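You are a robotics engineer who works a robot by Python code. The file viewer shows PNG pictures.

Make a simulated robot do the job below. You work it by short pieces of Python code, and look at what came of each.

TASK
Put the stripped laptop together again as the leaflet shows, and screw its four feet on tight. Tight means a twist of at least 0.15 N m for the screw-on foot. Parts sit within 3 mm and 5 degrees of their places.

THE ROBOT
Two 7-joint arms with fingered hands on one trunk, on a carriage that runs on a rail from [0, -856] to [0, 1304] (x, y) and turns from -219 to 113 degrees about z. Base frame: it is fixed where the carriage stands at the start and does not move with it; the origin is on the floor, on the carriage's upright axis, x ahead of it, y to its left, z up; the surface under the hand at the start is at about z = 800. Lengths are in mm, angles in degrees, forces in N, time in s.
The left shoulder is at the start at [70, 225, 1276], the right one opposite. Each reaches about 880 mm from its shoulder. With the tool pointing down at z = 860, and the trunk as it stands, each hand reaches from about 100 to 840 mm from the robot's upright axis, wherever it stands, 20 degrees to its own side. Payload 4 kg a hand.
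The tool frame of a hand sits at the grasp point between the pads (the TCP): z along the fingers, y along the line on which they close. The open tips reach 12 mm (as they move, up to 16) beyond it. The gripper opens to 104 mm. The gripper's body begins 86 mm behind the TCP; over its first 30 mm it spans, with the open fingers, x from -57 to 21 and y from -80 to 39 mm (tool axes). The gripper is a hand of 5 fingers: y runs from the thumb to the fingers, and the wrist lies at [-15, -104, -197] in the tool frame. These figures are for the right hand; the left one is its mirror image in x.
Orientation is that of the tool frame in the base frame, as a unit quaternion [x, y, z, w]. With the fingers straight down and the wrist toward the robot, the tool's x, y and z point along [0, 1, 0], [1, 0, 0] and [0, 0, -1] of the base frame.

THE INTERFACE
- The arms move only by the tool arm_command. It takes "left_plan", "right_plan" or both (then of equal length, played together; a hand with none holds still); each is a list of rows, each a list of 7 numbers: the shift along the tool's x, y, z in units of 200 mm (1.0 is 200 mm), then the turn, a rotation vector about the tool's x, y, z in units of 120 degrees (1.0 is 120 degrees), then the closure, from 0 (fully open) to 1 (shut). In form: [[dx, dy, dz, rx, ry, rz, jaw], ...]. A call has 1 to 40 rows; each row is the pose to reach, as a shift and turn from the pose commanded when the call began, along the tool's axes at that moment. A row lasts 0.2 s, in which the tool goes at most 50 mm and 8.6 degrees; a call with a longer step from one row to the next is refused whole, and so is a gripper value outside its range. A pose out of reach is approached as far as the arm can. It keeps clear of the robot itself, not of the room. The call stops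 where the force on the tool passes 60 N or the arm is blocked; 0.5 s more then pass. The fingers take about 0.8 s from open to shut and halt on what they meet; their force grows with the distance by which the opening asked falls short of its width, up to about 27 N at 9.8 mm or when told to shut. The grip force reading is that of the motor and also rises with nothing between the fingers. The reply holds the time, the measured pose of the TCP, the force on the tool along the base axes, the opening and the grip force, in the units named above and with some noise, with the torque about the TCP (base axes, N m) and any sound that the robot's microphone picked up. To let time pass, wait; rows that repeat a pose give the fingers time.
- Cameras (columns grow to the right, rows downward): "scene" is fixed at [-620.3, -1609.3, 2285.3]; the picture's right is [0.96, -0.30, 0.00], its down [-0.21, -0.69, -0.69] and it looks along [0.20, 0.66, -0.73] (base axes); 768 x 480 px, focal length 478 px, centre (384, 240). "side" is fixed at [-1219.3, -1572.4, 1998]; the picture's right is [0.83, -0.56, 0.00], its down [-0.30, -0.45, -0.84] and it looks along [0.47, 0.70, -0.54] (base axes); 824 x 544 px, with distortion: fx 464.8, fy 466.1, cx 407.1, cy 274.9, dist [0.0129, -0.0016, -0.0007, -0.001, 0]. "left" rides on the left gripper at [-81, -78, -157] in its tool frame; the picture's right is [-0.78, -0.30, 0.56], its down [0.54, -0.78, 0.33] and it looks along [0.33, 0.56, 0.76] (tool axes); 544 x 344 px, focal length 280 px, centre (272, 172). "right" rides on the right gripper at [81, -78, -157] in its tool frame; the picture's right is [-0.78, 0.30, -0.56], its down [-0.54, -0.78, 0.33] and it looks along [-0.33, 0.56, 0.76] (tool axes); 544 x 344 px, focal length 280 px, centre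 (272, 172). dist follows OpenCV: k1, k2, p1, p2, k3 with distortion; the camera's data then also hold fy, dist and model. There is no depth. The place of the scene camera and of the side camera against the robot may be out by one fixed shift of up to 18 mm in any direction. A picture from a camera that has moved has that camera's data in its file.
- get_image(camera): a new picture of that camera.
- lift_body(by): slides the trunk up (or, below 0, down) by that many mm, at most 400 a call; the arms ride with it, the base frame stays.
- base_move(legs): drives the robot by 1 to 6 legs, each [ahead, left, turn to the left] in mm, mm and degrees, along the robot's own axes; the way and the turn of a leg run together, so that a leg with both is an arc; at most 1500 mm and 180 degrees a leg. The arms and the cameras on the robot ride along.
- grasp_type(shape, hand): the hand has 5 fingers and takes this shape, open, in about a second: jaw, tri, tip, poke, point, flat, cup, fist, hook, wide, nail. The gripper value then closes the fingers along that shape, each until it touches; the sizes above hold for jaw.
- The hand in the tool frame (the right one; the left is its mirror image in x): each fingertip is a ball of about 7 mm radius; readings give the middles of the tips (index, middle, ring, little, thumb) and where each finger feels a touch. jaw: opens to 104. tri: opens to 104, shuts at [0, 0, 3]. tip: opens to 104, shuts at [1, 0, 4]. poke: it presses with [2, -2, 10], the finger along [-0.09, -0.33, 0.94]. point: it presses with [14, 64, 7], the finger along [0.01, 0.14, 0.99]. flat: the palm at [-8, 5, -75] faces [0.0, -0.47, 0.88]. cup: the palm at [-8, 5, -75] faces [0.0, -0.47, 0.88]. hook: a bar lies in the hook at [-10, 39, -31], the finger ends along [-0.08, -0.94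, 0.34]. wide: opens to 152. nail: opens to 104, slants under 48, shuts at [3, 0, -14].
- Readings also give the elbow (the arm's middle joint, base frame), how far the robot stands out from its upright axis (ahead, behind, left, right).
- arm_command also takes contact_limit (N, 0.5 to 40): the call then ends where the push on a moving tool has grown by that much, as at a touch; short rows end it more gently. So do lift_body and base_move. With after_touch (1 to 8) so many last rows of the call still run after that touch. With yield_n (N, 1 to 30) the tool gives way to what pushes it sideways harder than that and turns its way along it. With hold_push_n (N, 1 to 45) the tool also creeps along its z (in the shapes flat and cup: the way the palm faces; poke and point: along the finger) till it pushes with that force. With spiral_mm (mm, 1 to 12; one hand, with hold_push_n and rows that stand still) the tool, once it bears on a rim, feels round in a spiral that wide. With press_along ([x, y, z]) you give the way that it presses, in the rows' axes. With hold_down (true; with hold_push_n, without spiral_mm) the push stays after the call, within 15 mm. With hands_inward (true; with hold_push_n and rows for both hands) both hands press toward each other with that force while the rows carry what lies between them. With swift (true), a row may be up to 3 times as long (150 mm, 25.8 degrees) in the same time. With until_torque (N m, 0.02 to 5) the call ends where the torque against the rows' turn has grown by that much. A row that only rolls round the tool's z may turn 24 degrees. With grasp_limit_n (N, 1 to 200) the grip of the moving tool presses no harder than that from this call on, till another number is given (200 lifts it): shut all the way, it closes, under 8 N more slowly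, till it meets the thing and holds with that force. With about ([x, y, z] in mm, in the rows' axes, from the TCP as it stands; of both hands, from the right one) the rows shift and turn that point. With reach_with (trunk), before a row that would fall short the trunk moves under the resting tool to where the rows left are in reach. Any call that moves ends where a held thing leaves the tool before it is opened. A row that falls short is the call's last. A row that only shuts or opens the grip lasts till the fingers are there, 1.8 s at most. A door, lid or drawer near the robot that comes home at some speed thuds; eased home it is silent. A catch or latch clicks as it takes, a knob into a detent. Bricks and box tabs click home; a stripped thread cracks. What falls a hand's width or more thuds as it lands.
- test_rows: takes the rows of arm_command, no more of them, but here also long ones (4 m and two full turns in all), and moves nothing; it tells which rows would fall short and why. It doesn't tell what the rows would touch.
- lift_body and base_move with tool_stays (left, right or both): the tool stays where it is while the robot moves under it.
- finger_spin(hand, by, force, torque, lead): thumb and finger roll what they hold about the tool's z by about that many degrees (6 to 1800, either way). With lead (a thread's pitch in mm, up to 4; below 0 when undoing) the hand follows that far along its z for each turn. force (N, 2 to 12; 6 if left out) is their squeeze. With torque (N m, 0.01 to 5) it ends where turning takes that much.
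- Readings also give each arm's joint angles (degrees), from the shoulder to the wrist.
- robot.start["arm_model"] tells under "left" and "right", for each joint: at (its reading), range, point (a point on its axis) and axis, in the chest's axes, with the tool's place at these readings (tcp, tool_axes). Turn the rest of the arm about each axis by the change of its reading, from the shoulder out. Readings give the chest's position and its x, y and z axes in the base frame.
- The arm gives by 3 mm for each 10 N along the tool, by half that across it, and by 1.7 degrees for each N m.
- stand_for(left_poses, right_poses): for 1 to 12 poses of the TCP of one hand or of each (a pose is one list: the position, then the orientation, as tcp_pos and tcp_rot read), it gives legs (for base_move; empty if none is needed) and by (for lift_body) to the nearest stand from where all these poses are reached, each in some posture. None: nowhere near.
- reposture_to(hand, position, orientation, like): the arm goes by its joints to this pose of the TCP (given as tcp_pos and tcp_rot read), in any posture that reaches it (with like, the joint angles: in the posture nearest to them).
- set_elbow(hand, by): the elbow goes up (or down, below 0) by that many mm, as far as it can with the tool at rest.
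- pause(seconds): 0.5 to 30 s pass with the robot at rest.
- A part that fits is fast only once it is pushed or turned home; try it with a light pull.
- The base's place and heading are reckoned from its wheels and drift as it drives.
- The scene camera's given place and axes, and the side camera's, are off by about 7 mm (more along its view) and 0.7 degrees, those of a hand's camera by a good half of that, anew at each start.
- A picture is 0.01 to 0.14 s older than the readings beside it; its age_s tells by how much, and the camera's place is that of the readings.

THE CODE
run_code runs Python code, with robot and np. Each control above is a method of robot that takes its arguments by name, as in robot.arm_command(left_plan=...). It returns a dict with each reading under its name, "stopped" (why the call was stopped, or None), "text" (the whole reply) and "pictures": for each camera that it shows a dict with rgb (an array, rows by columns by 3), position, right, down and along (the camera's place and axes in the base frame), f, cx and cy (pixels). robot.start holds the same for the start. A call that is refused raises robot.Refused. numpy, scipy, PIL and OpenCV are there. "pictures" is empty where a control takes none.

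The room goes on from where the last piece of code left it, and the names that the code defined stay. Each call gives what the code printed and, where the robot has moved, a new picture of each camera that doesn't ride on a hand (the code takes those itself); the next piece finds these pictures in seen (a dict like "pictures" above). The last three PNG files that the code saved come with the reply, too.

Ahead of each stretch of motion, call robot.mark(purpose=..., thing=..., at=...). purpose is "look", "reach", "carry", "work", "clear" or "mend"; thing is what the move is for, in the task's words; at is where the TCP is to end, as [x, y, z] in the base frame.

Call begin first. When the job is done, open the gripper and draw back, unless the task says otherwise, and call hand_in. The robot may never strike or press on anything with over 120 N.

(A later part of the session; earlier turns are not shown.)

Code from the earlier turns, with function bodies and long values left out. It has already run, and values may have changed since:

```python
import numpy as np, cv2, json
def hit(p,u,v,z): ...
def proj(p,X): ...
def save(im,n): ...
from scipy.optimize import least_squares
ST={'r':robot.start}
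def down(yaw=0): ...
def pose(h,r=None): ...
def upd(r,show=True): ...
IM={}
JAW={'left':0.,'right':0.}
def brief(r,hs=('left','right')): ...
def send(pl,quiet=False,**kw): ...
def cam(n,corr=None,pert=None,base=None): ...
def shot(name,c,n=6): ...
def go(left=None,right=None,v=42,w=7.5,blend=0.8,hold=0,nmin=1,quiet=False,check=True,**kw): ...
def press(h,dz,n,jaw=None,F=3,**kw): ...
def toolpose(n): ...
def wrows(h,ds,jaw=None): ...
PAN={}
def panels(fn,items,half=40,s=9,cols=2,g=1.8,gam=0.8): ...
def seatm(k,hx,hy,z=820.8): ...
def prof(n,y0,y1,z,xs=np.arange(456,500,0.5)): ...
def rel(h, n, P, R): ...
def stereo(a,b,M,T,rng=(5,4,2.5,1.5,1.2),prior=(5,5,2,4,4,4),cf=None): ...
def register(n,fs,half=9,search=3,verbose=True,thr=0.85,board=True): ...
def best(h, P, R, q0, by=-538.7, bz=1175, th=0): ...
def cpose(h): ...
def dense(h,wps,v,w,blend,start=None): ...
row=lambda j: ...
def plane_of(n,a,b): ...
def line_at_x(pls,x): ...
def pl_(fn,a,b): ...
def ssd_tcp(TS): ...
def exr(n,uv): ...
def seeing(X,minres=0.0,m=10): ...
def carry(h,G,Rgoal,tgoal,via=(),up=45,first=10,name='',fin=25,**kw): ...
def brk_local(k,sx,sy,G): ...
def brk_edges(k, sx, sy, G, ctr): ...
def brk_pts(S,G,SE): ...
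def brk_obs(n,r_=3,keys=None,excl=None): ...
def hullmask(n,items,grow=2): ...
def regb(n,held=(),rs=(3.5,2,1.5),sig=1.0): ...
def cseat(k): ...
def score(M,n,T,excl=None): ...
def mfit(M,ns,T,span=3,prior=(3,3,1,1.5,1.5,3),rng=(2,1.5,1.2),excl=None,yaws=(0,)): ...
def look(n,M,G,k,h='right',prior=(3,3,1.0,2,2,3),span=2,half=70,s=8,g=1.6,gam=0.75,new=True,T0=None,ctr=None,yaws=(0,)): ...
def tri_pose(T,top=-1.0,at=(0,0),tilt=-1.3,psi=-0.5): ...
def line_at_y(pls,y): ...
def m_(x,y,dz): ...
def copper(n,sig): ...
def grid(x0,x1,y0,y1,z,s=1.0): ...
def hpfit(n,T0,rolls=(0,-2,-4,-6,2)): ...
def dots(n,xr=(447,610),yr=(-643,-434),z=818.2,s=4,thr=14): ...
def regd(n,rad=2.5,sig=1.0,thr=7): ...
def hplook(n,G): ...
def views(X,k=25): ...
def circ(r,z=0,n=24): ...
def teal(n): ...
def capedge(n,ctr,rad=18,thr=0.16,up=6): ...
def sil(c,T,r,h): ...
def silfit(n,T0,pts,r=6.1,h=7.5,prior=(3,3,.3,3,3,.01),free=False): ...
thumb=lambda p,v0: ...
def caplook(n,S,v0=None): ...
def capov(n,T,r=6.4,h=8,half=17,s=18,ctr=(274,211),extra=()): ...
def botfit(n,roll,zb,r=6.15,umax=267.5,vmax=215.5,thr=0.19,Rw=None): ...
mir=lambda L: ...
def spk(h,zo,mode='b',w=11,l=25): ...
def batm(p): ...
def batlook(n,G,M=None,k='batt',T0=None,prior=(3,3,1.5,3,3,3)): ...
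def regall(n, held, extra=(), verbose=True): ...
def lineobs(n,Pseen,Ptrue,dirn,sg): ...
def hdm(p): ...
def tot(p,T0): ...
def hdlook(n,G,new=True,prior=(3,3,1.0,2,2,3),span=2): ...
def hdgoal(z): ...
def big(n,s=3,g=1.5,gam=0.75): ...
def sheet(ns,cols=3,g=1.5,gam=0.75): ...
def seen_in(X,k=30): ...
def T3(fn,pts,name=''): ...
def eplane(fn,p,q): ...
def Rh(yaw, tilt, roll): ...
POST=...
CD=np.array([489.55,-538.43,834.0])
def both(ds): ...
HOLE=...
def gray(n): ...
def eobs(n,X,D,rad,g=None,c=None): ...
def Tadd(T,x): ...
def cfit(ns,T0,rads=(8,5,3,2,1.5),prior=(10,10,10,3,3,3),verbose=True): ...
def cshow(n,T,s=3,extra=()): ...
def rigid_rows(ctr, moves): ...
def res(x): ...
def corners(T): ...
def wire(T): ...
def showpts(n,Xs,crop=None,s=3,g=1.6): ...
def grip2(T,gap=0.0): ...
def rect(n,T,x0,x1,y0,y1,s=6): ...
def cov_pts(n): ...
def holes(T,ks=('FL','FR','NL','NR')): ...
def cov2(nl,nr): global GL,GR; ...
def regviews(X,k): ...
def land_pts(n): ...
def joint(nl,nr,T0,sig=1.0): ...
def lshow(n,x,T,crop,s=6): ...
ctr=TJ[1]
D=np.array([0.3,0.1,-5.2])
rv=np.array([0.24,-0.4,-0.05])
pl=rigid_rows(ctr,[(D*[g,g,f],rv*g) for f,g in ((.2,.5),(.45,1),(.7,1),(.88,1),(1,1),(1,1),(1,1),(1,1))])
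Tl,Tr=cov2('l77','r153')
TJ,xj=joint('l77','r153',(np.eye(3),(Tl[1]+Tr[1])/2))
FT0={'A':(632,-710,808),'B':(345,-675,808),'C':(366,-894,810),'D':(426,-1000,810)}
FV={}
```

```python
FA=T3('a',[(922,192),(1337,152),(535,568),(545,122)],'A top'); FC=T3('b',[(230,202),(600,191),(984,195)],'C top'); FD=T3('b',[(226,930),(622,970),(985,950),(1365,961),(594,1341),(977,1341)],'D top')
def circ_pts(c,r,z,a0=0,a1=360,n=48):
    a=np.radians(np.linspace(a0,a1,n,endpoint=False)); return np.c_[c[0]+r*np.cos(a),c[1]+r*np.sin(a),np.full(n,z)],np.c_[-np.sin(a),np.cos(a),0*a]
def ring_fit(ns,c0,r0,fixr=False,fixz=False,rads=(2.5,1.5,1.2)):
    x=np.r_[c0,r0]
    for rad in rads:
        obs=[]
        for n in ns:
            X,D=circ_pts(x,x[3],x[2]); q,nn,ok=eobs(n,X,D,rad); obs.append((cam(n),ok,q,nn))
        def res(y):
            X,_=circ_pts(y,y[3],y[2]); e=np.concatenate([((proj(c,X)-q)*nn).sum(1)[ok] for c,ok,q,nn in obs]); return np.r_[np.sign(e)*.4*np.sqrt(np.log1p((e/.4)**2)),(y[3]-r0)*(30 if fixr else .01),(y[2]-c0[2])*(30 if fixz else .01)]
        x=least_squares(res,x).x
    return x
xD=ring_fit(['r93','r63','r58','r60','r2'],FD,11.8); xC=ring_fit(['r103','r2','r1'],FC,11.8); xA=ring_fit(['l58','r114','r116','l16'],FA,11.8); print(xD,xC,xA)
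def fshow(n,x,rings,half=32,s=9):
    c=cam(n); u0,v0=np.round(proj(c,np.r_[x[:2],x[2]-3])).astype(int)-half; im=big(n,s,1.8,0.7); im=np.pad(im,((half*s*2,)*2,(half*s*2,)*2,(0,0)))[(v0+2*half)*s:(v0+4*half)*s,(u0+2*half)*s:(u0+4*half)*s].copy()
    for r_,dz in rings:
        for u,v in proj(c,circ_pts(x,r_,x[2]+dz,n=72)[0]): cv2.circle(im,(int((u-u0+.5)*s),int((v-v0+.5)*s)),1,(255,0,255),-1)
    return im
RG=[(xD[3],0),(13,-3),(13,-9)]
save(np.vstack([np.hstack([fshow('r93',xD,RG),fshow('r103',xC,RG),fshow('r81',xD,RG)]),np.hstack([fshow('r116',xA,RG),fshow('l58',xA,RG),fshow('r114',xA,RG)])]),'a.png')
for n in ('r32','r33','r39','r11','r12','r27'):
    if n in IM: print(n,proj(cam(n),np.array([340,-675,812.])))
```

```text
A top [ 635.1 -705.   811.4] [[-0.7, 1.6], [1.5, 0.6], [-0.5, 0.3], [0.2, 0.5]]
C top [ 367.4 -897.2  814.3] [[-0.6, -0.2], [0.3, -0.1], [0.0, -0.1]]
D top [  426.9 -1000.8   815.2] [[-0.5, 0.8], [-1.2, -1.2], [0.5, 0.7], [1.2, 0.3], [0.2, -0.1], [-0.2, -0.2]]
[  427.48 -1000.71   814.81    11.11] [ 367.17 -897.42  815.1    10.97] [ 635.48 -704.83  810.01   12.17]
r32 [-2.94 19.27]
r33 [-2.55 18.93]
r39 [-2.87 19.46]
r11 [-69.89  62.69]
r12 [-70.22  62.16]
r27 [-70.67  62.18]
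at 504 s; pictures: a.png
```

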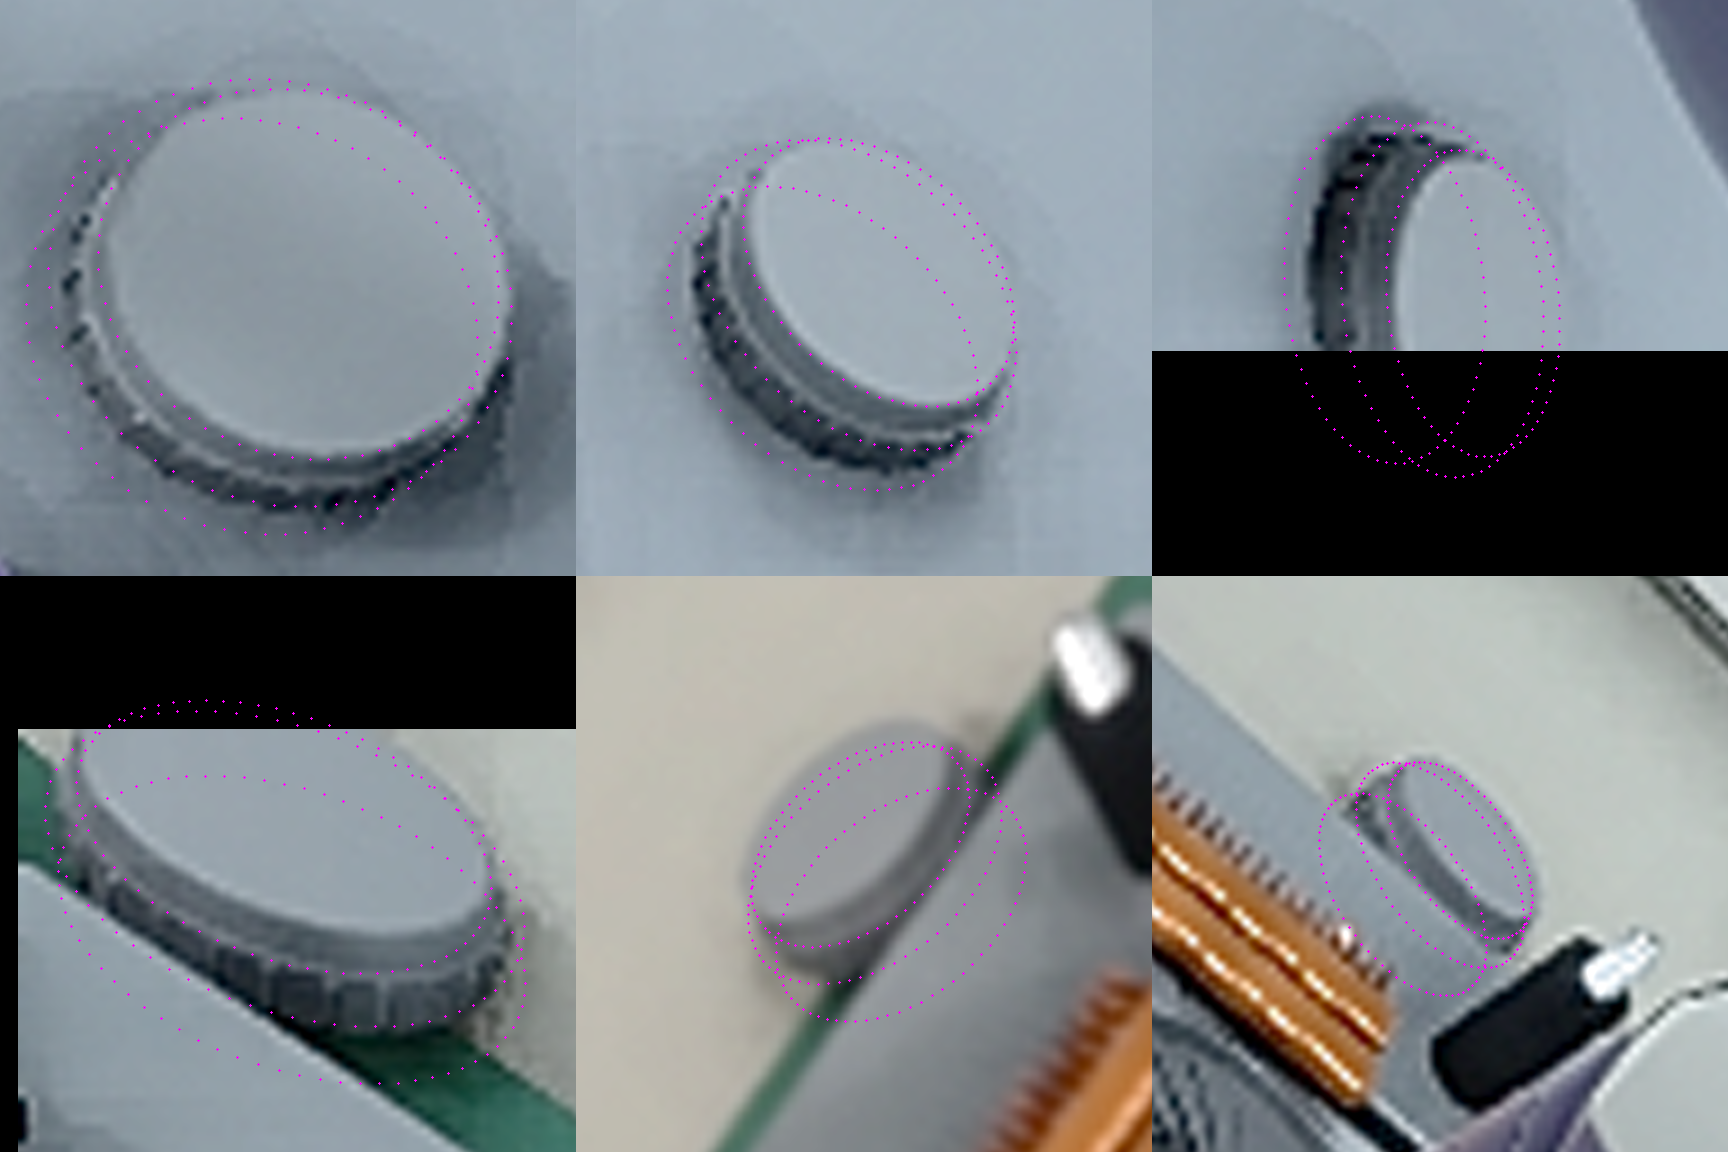

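```python
def topview(n,x0,x1,y0,y1,z,s=3):
    xs=np.arange(x1,x0,-1/s); ys=np.arange(y1,y0,-1/s); Xg,Yg=np.meshgrid(xs,ys,indexing='ij'); uv=proj(cam(n),np.stack([Xg,Yg,0*Xg+z],-1).reshape(-1,3)).reshape(*Xg.shape,2).astype(np.float32)
    im=cv2.remap(big(n,1,1.7,0.7),uv[...,0],uv[...,1],cv2.INTER_CUBIC)
    for x in range(int(np.ceil(x0/20))*20,x1,20): cv2.putText(im,str(x),(0,int((x1-x)*s)),0,0.4,(255,255,0),1); cv2.line(im,(30,int((x1-x)*s)),(40,int((x1-x)*s)),(255,255,0))
    for y in range(int(np.ceil(y0/20))*20,y1,20): cv2.putText(im,str(y),(int((y1-y)*s)-15,12),0,0.35,(255,255,0),1); cv2.line(im,(int((y1-y)*s),15),(int((y1-y)*s),25),(255,255,0))
    return im
save(topview('r2',290,500,-1090,-720,811,4),'a.png')
FB_=hit(cam('r32'),0.5,21.3,811.6); print('B',FB_)
for nm,P,yaws in (('C',(367,-897,818),(20,45,60)),('NR',(379,-710,848),(20,45,60)),('D',(427,-1001,818),(0,20,45)),('FR',(600,-710,848),(0,20,45)),('A',(635,-705,814),(90,)),('FL',(600,-366,848),(30,60,90)),('B',(342,-675,814),(95,)),('NL',(379,-366,848),(60,90))):
    print(nm,[(y,best('right',P,down(y),np.array([45,50,-80,105,30,-50,50.]),-538.7,1265)) for y in yaws])
```

```text
B [ 341.91 -674.61  811.6 ]
C [(20, (25, 0.0, [34, 86, -84, 119, 12, -21, 63])), (45, (33, 0.0, [35, 86, -82, 111, 91, -14, -34])), (60, (37, 0.0, [24, 83, -67, 107, 113, -26, -67]))]
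NR [(20, (13, 0.0, [35, 61, -79, 131, 12, -59, 64])), (45, (17, 0.0, [44, 66, -85, 127, 31, -39, 34])), (60, (21, 0.0, [51, 66, -90, 123, 52, -33, 6]))]
D [(0, (39, 0.0, [37, 86, -82, 105, 25, -21, 65])), (20, (46, 0.0, [38, 85, -81, 98, 87, -12, -11])), (45, (51, 0.0, [-3, 76, -26, 88, 113, -38, -66]))]
FR [(0, (50, 0.0, [52, 39, -74, 94, 28, -62, 63])), (20, (52, 0.0, [55, 43, -78, 92, 41, -47, 39])), (45, (60, 0.0, [54, 43, -73, 84, 70, -42, -7]))]
A [(90, (37, 0.0, [55, 20, -52, 39, 89, -73, -87]))]
FL [(30, (17, 0.0, [63, -6, -89, 57, 38, -51, 47])), (60, (18, 0.0, [64, -5, -87, 50, 70, -41, -5])), (90, (6, 0.0, [67, -17, -87, 20, 109, -54, -68]))]
B [(95, (29, 0.0, [42, 57, -80, 115, 80, -45, -49]))]
NL [(60, (30, 0.0, [51, 7, -90, 99, 30, -60, 37])), (90, (30, 0.0, [56, 7, -90, 92, 60, -50, -6]))]
at 504 s; pictures: a.png
```

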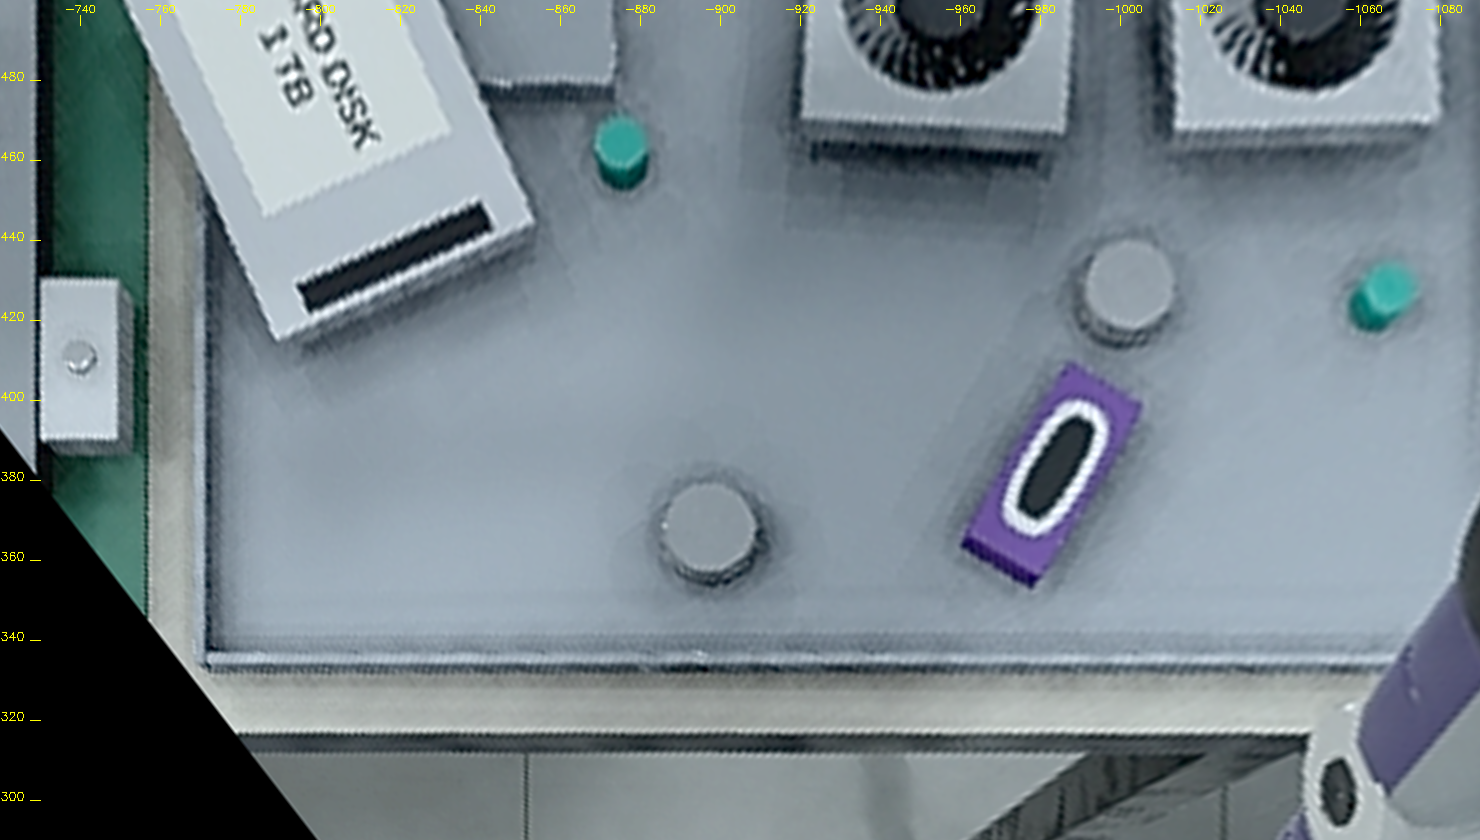

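```python
Pl,Rl=pose('left'); Pr,Rr=pose('right')
robot.mark(purpose='clear',thing='cover',at=(Pr+[0,-12,10]).tolist())
r=send({**wrows('left',[(0,3,0),(0,7,0.5),(0,11,4),(0,13,14)]),**wrows('right',[(0,-3,0),(0,-7,1),(0,-11,5),(0,-14,15)],jaw=[1,0.9,0.8,0.7])})
Pl,Rl=cpose('left'); Pr,Rr=cpose('right')
HC=np.array([366,-898,856.])
robot.mark(purpose='reach',thing='screw-on foot',at=[366,-898,816])
WL=[(Pl+[0,10,35],Rl,0.0),(np.array([430,-120,935.]),down(0),0.0)]
WR=[(Pr+[-5,-15,22],Rr,0.6),(HC+[10,30,14],down(26),0.4),(HC,down(30),0.35,25)]
r=go(left=WL,right=WR)
r=upd(robot.grasp_type(shape='tip',hand='right'),False); JAW['right']=0.0; brief(r); print(r['right_fingertips'])
shot('r154','right',4); save(big('r154'),'a.png')
```

```text
t=505.2 stopped=None
 left [ 485.8 -332.9  841.8] yaw 3.5 tilt 9.6 F [0.1, 1.2, -0.4] T [0.0, 0.02, -0.01] gap 99.3 grip 0.0 q [52, 58, -88, 115, 21, -53, 86]
 right [ 482.8 -749.9  844.6] yaw -1.8 tilt 11.5 F [0.3, 0.6, 1.2] T [0.01, 0.02, 0.01] gap 41.2 grip 0.1 q [41, 60, -80, 118, 7, -52, 88]
  | left joints allow a turn about the tool's z of: [40.0, -120.0]
  | right joints allow a turn about the tool's z of: [110.0, -60.0]
t=507.3 stopped=None
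 left [ 428.8 -118.5  933.4] yaw -0.2 tilt 0.2 F [-0.3, 0.4, -0.1] T [-0.01, -0.01, 0.0] gap 96.7 grip 0.1 q [56, 94, -84, 122, 46, -36, 50]
 right [ 366.1 -898.   858.1] yaw 29.9 tilt 0.3 F [-0.1, 0.2, -0.1] T [0.0, -0.01, -0.01] gap 95.3 grip 0.0 q [43, 92, -88, 121, 43, -17, 27]
  | left joints allow a turn about the tool's z of: [10.0, -130.0]
  | right joints allow a turn about the tool's z of: [0.0, 0.0]
t=508.3 stopped=None
 left [ 429.  -118.5  933.3] yaw -0.2 tilt 0.2 F [-0.1, -0.1, -0.2] T [0.01, -0.02, 0.0] gap 96.7 grip 0.0 q [56, 94, -84, 122, 46, -36, 50]
 right [ 366.2 -897.5  858.2] yaw 29.9 tilt 0.3 F [0.4, 0.1, 0.5] T [0.02, 0.0, -0.02] gap 94.3 grip 0.2 q [43, 92, -88, 122, 43, -17, 27]
[[-0.7, 55.3, 3.5], [-9.6, -3.8, -45.2], [-24.8, -6.7, -53.2], [-36.8, -8.9, -57.1], [0.1, -59.0, 2.2]]
at 509 s; pictures: scene, side, a.png
```

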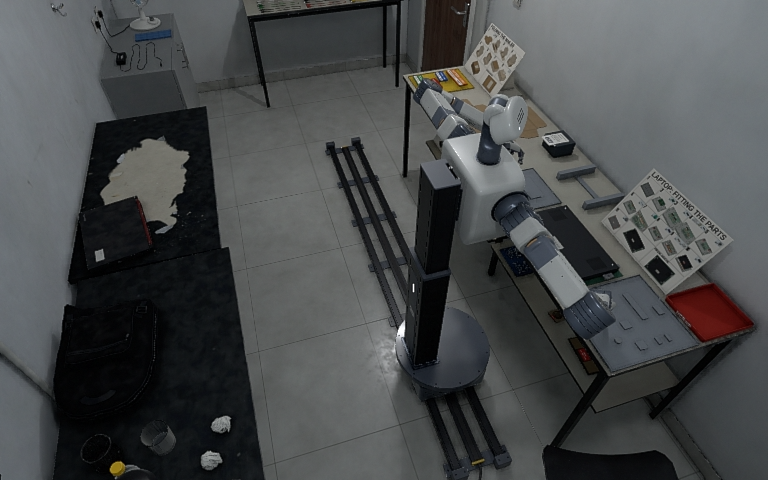

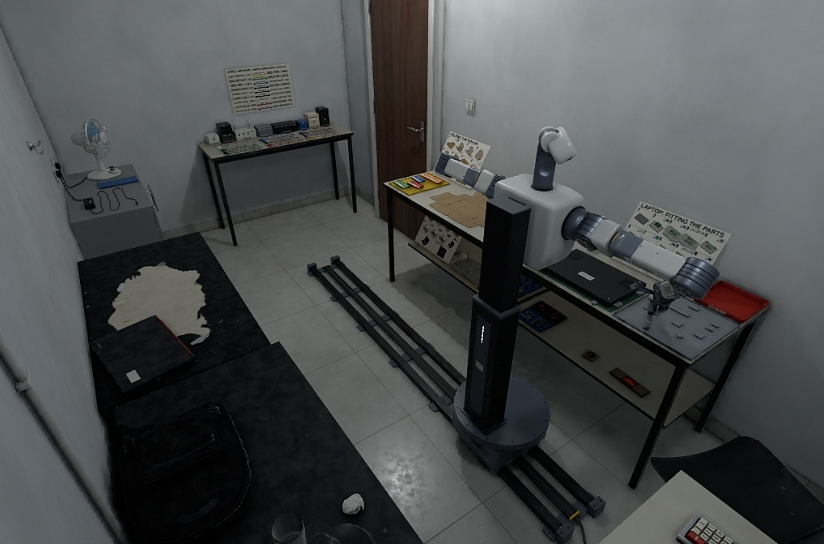

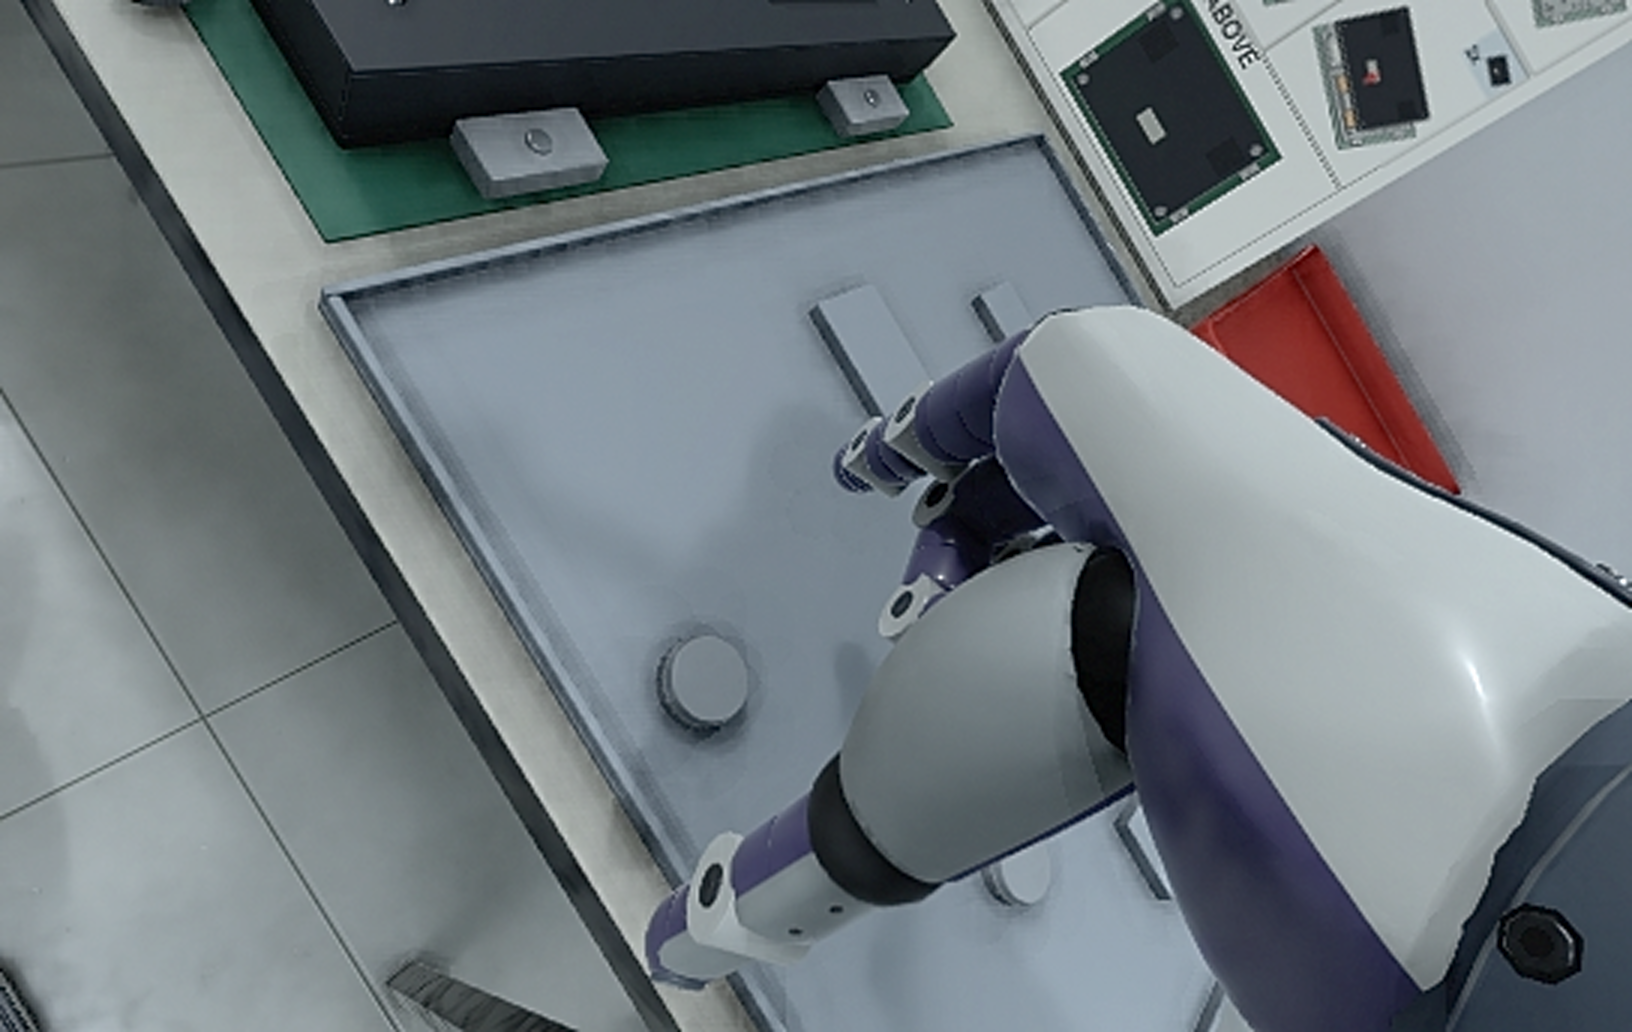

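```python
def footfit(n,x0,fixz=True,show='a.png',s=12):
    x=ring_fit([n],np.array(x0[:3],float),11.0,fixr=True,fixz=fixz,rads=(4,2.5,1.5,1.2))
    if show: save(fshow(n,x,[(11,0),(12,-3),(12,-9)],half=30,s=s),show)
    return x[:3]
x=footfit('r154',[367.2,-897.4,815.0]); x2=footfit('r154',x,False,None); print(x,x2)
Pc,Rc=toolpose('r154'); P,R=pose('right'); print(Pc-P)
Rn=down(30); Pn=x-Rn@np.array([0.3,-0.5,0]); Pn[2]=821.5
Pn=P+Pn-Pc
r=go(right=[(Pn+[0,0,14],Rn,0.6,9),(Pn,Rn,0.68,7)],hold=1); print(r['right_fingertips'])
shot('r155','right',4); x=footfit('r155',x); Pc,Rc=toolpose('r155'); print('foot top in tool',Rc.T@(x-Pc))
```

```text
[ 367.59 -896.03  815.  ] [ 367.25 -895.96  815.63]
[0.58 0.44 0.15]
t=513.5 stopped=None
 right [ 367.1 -897.1  819.9] yaw 30.4 tilt 0.3 F [0.2, -0.8, -0.4] T [0.03, 0.02, 0.02] gap 33.4 grip 0.0 q [40, 87, -89, 116, 33, -13, 36]
  | right joints allow a turn about the tool's z of: [0.0, 0.0]
[[0.7, 22.3, 4.3], [-8.8, -3.7, -47.3], [-25.2, -7.0, -55.2], [-36.2, -8.0, -61.6], [0.1, -25.0, 3.4]]
foot top in tool [-0.75 -0.12  7.02]
at 514 s; pictures: scene, side, a.png
```

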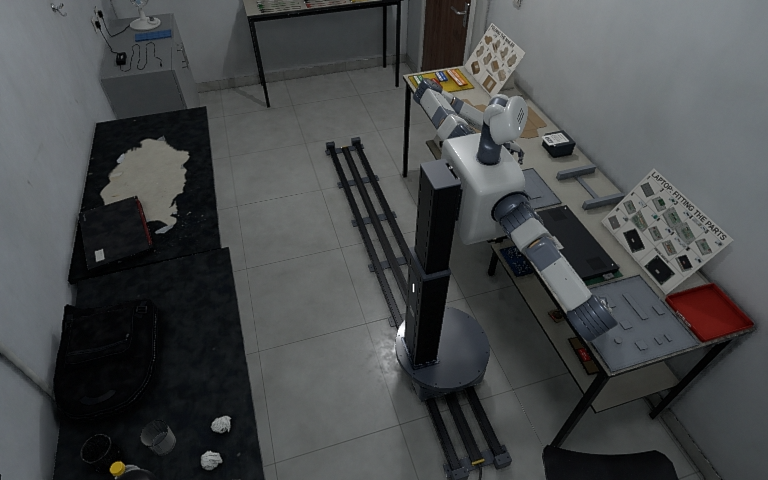

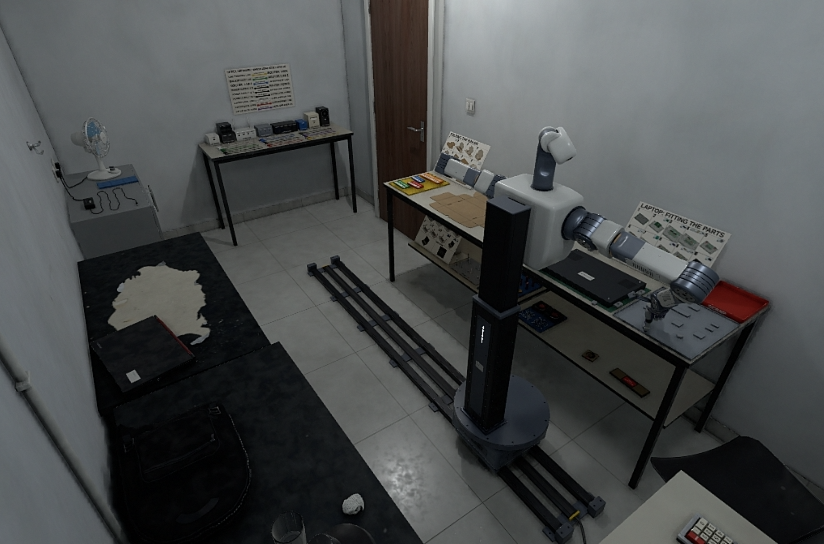

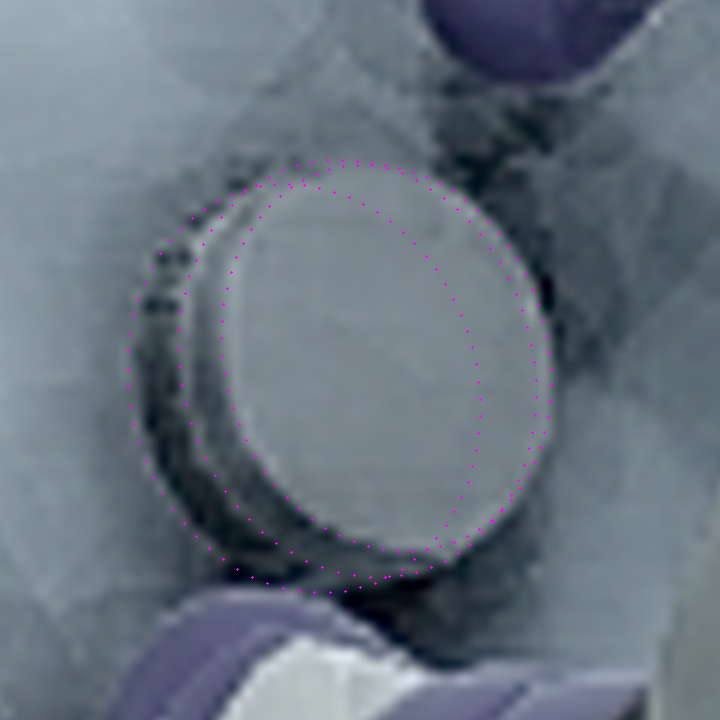

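```python
def grab(off,depth,lim=6,F=2.5):
    j=JAW['right']; zs=np.r_[np.arange(1.5,depth+2.6,1.0)]
    r=send({'right_plan':[[off[0]/200,off[1]/200,z/200,0,0,0,j] for z in zs]},contact_limit=2); print(r.get('right_touch'))
    if r['stopped'] is None: print('NO TOUCH'); return r
    r=press('right',0,2,jaw=1.0,F=F,grasp_limit_n=lim); print(r['right_fingertips'])
    return r
r=grab((-1.1,1.1),5.5)
if r['right_finger_gap']>15 and r['right_grasp_force']>3:
    P,R=cpose('right'); robot.mark(purpose='carry',thing='screw-on foot',at=[379.4,-710.5,850])
    r=go(right=[(pose('right')[0]+[0,0,10],R,1.0,5)],hold=1); print(r['right_fingertips'])
shot('r156','right',4); Pc,Rc=toolpose('r156'); x=footfit('r156',Pc+Rc@[0.3,-1,1.8],s=14); print('foot top in tool',Rc.T@(x-Pc)); x=footfit('r156',x,False,None); print('free z',Rc.T@(x-Pc))
```

```text
t=518.2 stopped=stopped in row 6 (right hand): the force on the tool changed by as much as was asked; the commanded pose now lies on the row's line, as far along as the tool got
 right [ 368.5 -896.9  816.3] yaw 30.4 tilt 0.1 F [-0.5, -0.1, 2.5] T [-0.02, 0.04, 0.03] gap 32.2 grip 0.0 q [40, 86, -89, 116, 32, -13, 36]
  | right_touch: [-, -, -, -, [4.3, -28.3, 12.9]]
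  | right joints allow a turn about the tool's z of: [0.0, 0.0]
  | stopped in row 6 (right hand): the force on the tool changed by as much as was asked; the commanded pose now lies on the row's line, as far along as the tool got
[None, None, None, None, [4.3, -28.3, 12.9]]
t=520.5 stopped=None
 right [ 368.4 -897.4  815.8] yaw 30.4 tilt 0.1 F [-0.4, -0.9, 3.2] T [0.01, -0.01, -0.04] gap 20.3 grip 6.2 q [40, 86, -89, 115, 32, -13, 36]
  | left_mean force: [-0.1, -0.16, -0.03]
  | right_mean force: [-0.03, -0.43, 2.63]
  | right_touch: [[0.3, 10.5, 5.3], -, -, -, [0.4, -13.7, 3.3]]
  | right joints allow a turn about the tool's z of: [0.0, 0.0]
[[0.4, 14.7, 3.6], [-8.1, -3.0, -57.3], [-24.3, -7.5, -64.1], [-36.1, -6.8, -68.5], [-0.4, -18.2, 3.2]]
t=522.1 stopped=None
 right [ 368.2 -897.5  826.3] yaw 30.4 tilt 0.3 F [-0.3, -0.3, -0.2] T [-0.03, 0.03, -0.02] gap 20.3 grip 6.4 q [41, 88, -89, 117, 36, -14, 33]
  | right_touch: [[-0.2, 11.8, 5.1], -, -, -, [0.7, -12.4, 4.9]]
  | right joints allow a turn about the tool's z of: [0.0, 0.0]
[[0.4, 14.7, 3.6], [-8.4, -1.5, -58.2], [-25.0, -3.8, -65.0], [-36.7, -5.7, -69.6], [-1.4, -16.9, 3.0]]
foot top in tool [ 1.94 -1.6   1.8 ]
free z [ 2.64 -2.2   0.45]
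at 523 s; pictures: scene, side, a.png
```

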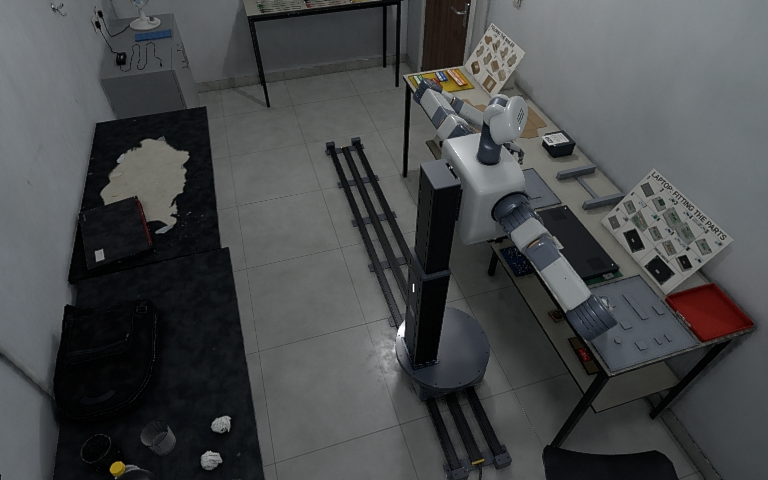

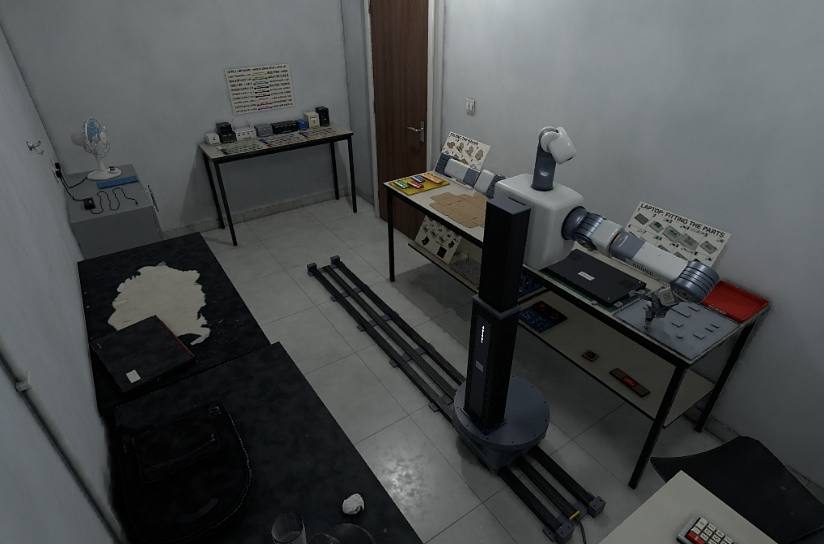

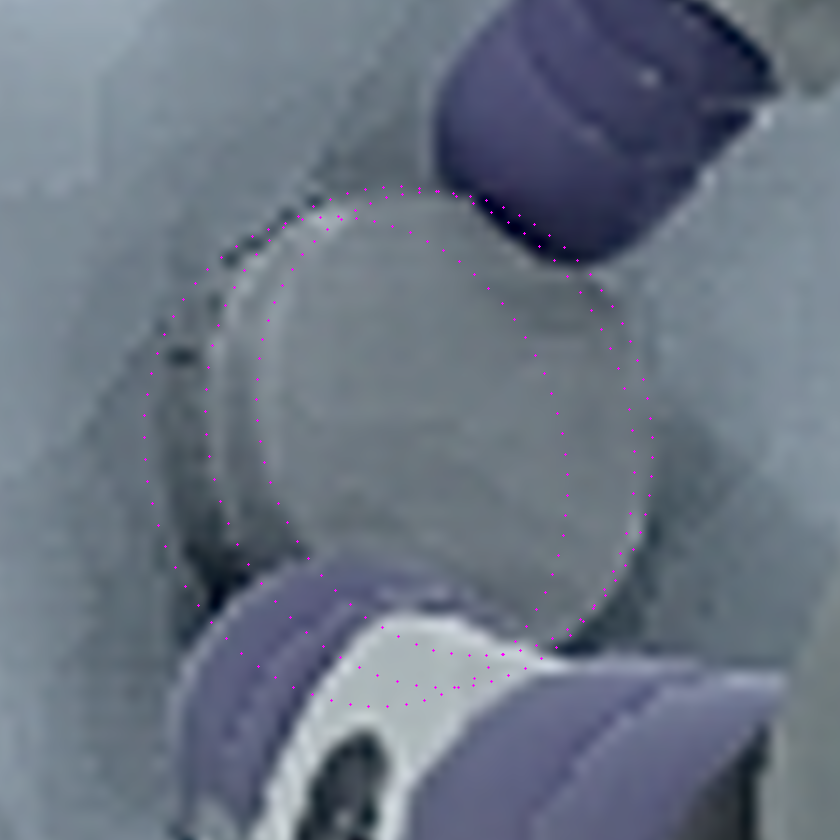

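```python
GF=np.array([1.1,-0.9,3.5]); FH=8.7
def foot_tcp(k,R,h): return np.r_[POST[k],838.6+FH+h]-R@GF
def studlook(n,k,new=True):
    if new: shot(n,'right',5)
    Pc,Rc=toolpose(n); X=np.r_[POST[k],836]
    x=footfit(n,Pc+Rc@GF,show=None); print('foot in tool',Rc.T@(x-Pc),'foot top',x,'off',x[:2]-POST[k],'bottom above tip',x[2]-FH-838.6)
    im=big(n,10,2.0,0.65); c=cam(n)
    for Xs,col in ((np.vstack([circ_pts(x,11,x[2])[0],circ_pts(x,12,x[2]-3)[0],circ_pts(x,12,x[2]-FH)[0]]),(255,0,255)),(np.vstack([circ_pts(POST[k],1.25,838.6,n=16)[0],circ_pts(POST[k],2,834,n=16)[0],circ_pts(POST[k]+[-0.9,-0.35],3,834,n=24)[0]]),(255,255,0)),(wire((np.eye(3),CD+[-0.9,-0.35,0]))[:240],(0,255,255))):
        for u,v in proj(c,Xs[(Xs-c['position'])@c['along']>20]):
            if abs(u)<2000 and abs(v)<2000: cv2.circle(im,(int((u+.5)*10),int((v+.5)*10)),1,col,-1)
    u,v=np.round(proj(c,X)).astype(int); save(im[max(0,v-60)*10:(v+60)*10,max(0,u-70)*10:(u+70)*10],'a.png'); PAN['s']=(n,max(0,u-70),max(0,v-60))
    return x
def spk(X,Y): n,u0,v0=PAN['s']; return cam(n),u0+X/10-.5,v0+Y/10-.5
Rn=down(50); Pn=foot_tcp('NR',Rn,22); P0,R0=cpose('right')
robot.mark(purpose='carry',thing='screw-on foot',at=foot_tcp('NR',Rn,0).tolist())
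r=go(right=[(P0+[0,15,35],R0,1.0,25),(Pn+[-3,-45,8],down(47),1.0,32),(Pn,Rn,1.0,20)],hold=1)
x=studlook('r157','NR')
```

```text
t=525.8 stopped=stopped in row 10 (right hand): the held thing left the tool; the commanded pose is now the measured one
 right [ 378.5 -731.8  877.5] yaw 48.3 tilt 0.3 F [-0.7, 0.0, -0.9] T [0.02, -0.02, -0.01] gap 4.8 grip 0.0 q [47, 71, -84, 129, 42, -37, 23]
  | right joints allow a turn about the tool's z of: [90.0, -230.0]
  | stopped in row 10 (right hand): the held thing left the tool; the commanded pose is now the measured one
foot in tool [0.3  0.27 3.49] foot top [ 378.42 -730.85  873.13] off [ -0.98 -20.3 ] bottom above tip 25.831014300429956
at 527 s; pictures: scene, side, a.png
```

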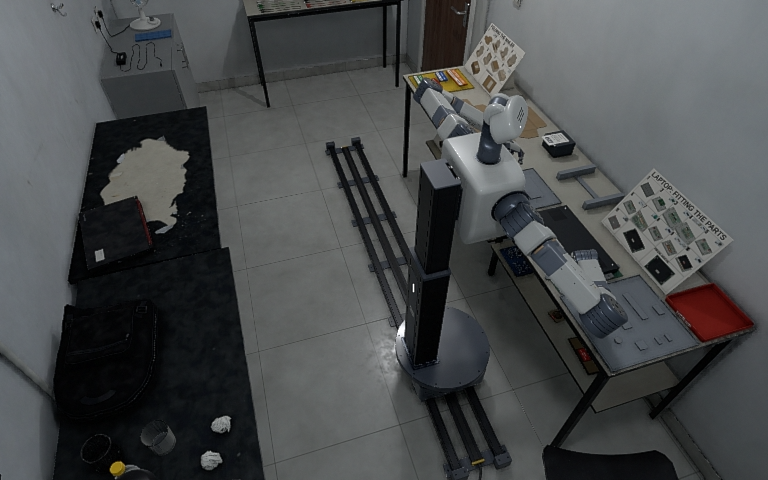

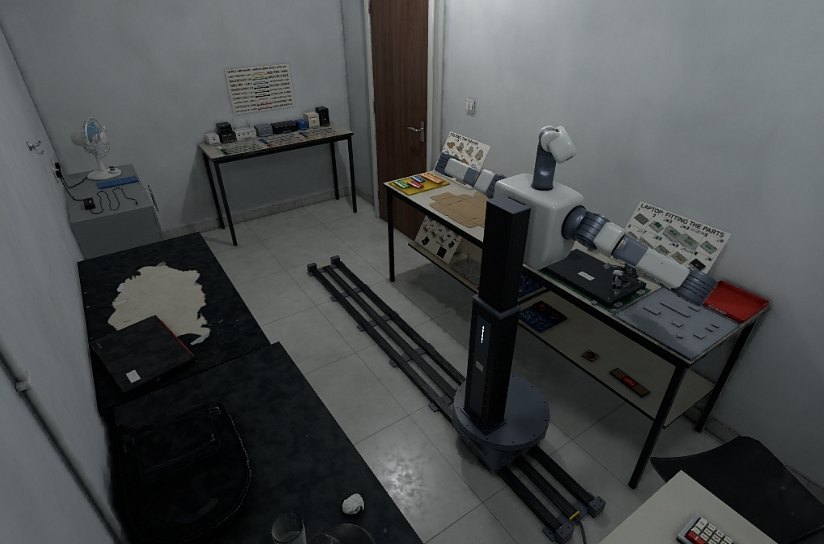

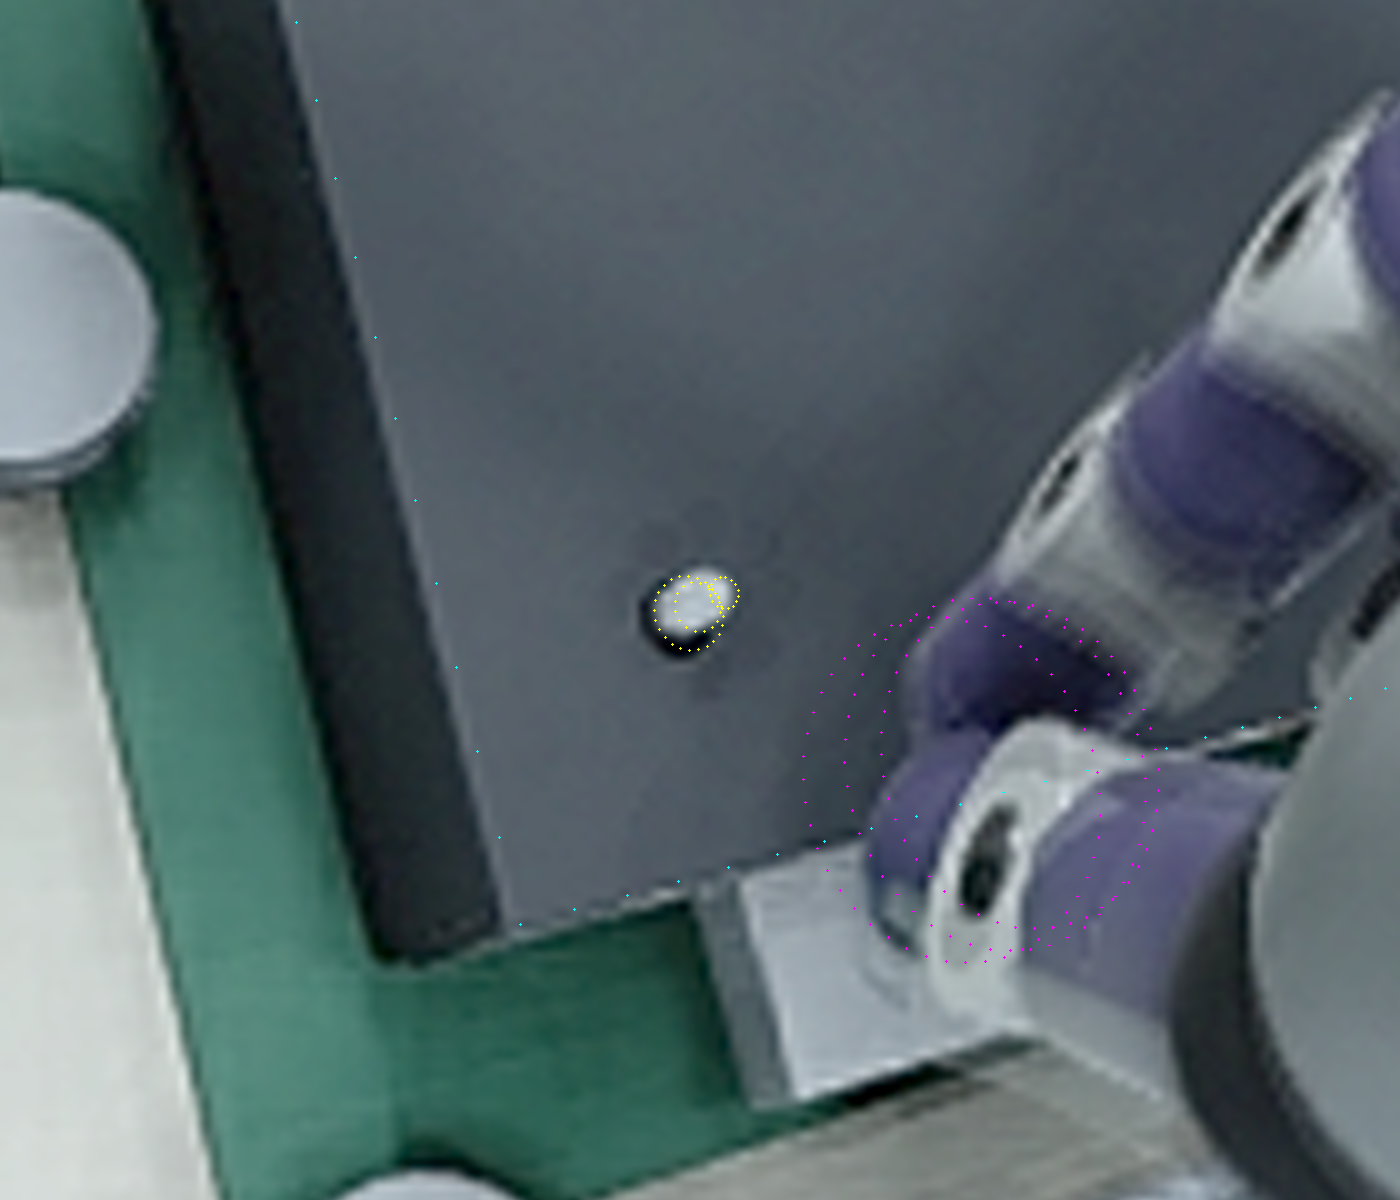

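```python
shot('r158','right',6); save(big('r158'),'b.png')
X=hit(cam('r158'),205,282,811.5); print(X)
panels('a',[('r158',(210,278))],half=36,s=14,cols=1,g=1.6,gam=0.8)
print(ST['r']['text'])
```

```text
[ 351.7  -763.62  811.5 ]
clock: 525.8
left_tcp_pos: [428.3, -119.0, 933.7]
left_tcp_rot: [0.709, 0.706, -0.002, -0.001]
left_wrist_force: [-0.5, 0.3, 0.2]
left_torque: [0.05, -0.01, 0.07]
left_finger_gap: 96.7
left_grasp_force: 0.1
left_shape: tri
left_fingertips: [[-9.0, 58.0, 3.8], [8.4, 58.6, 4.0], [24.8, -6.5, -55.5], [36.0, -8.4, -62.3], [-0.7, -59.2, 2.3]]
left_joint angles: [55.9, 93.9, -84.2, 121.4, 45.7, -36.0, 50.8]
left_elbow: [65.9, 26.5, 1272.2]
right_tcp_pos: [378.5, -731.8, 877.5]
right_tcp_rot: [0.356, 0.934, -0.003, 0.0]
right_wrist_force: [-0.7, 0.0, -0.9]
right_torque: [0.02, -0.02, -0.01]
right_finger_gap: 4.8
right_grasp_force: 0.0
right_shape: tip
right_fingertips: [[0.3, 9.4, 4.4], [-7.9, -3.8, -47.5], [-24.9, -6.8, -56.4], [-36.5, -8.0, -61.6], [-0.3, -11.0, 2.9]]
right_joint angles: [47.3, 71.0, -84.4, 128.9, 42.1, -37.4, 23.0]
right_elbow: [170.8, -1079.3, 1180.9]
right joints allow a turn about the tool's z of: [90.0, -230.0]
trunk travel left (down, up): [-760.0, 180.0]
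robot x, y, heading: [1.9, -538.1, 0.1]
stands out: [506.0, 228.0, 2063.0, 608.0]
chest position: [-0.6, -539.5, 1266.9]
chest axes: [[1.0, 0.0029, 0.0009], [-0.0029, 1.0, 0.0006], [-0.0008, -0.0006, 1.0]]
stopped in row 10 (right hand): the held thing left the tool; the commanded pose is now the measured one
at 530 s; pictures: b.png, a.png
```

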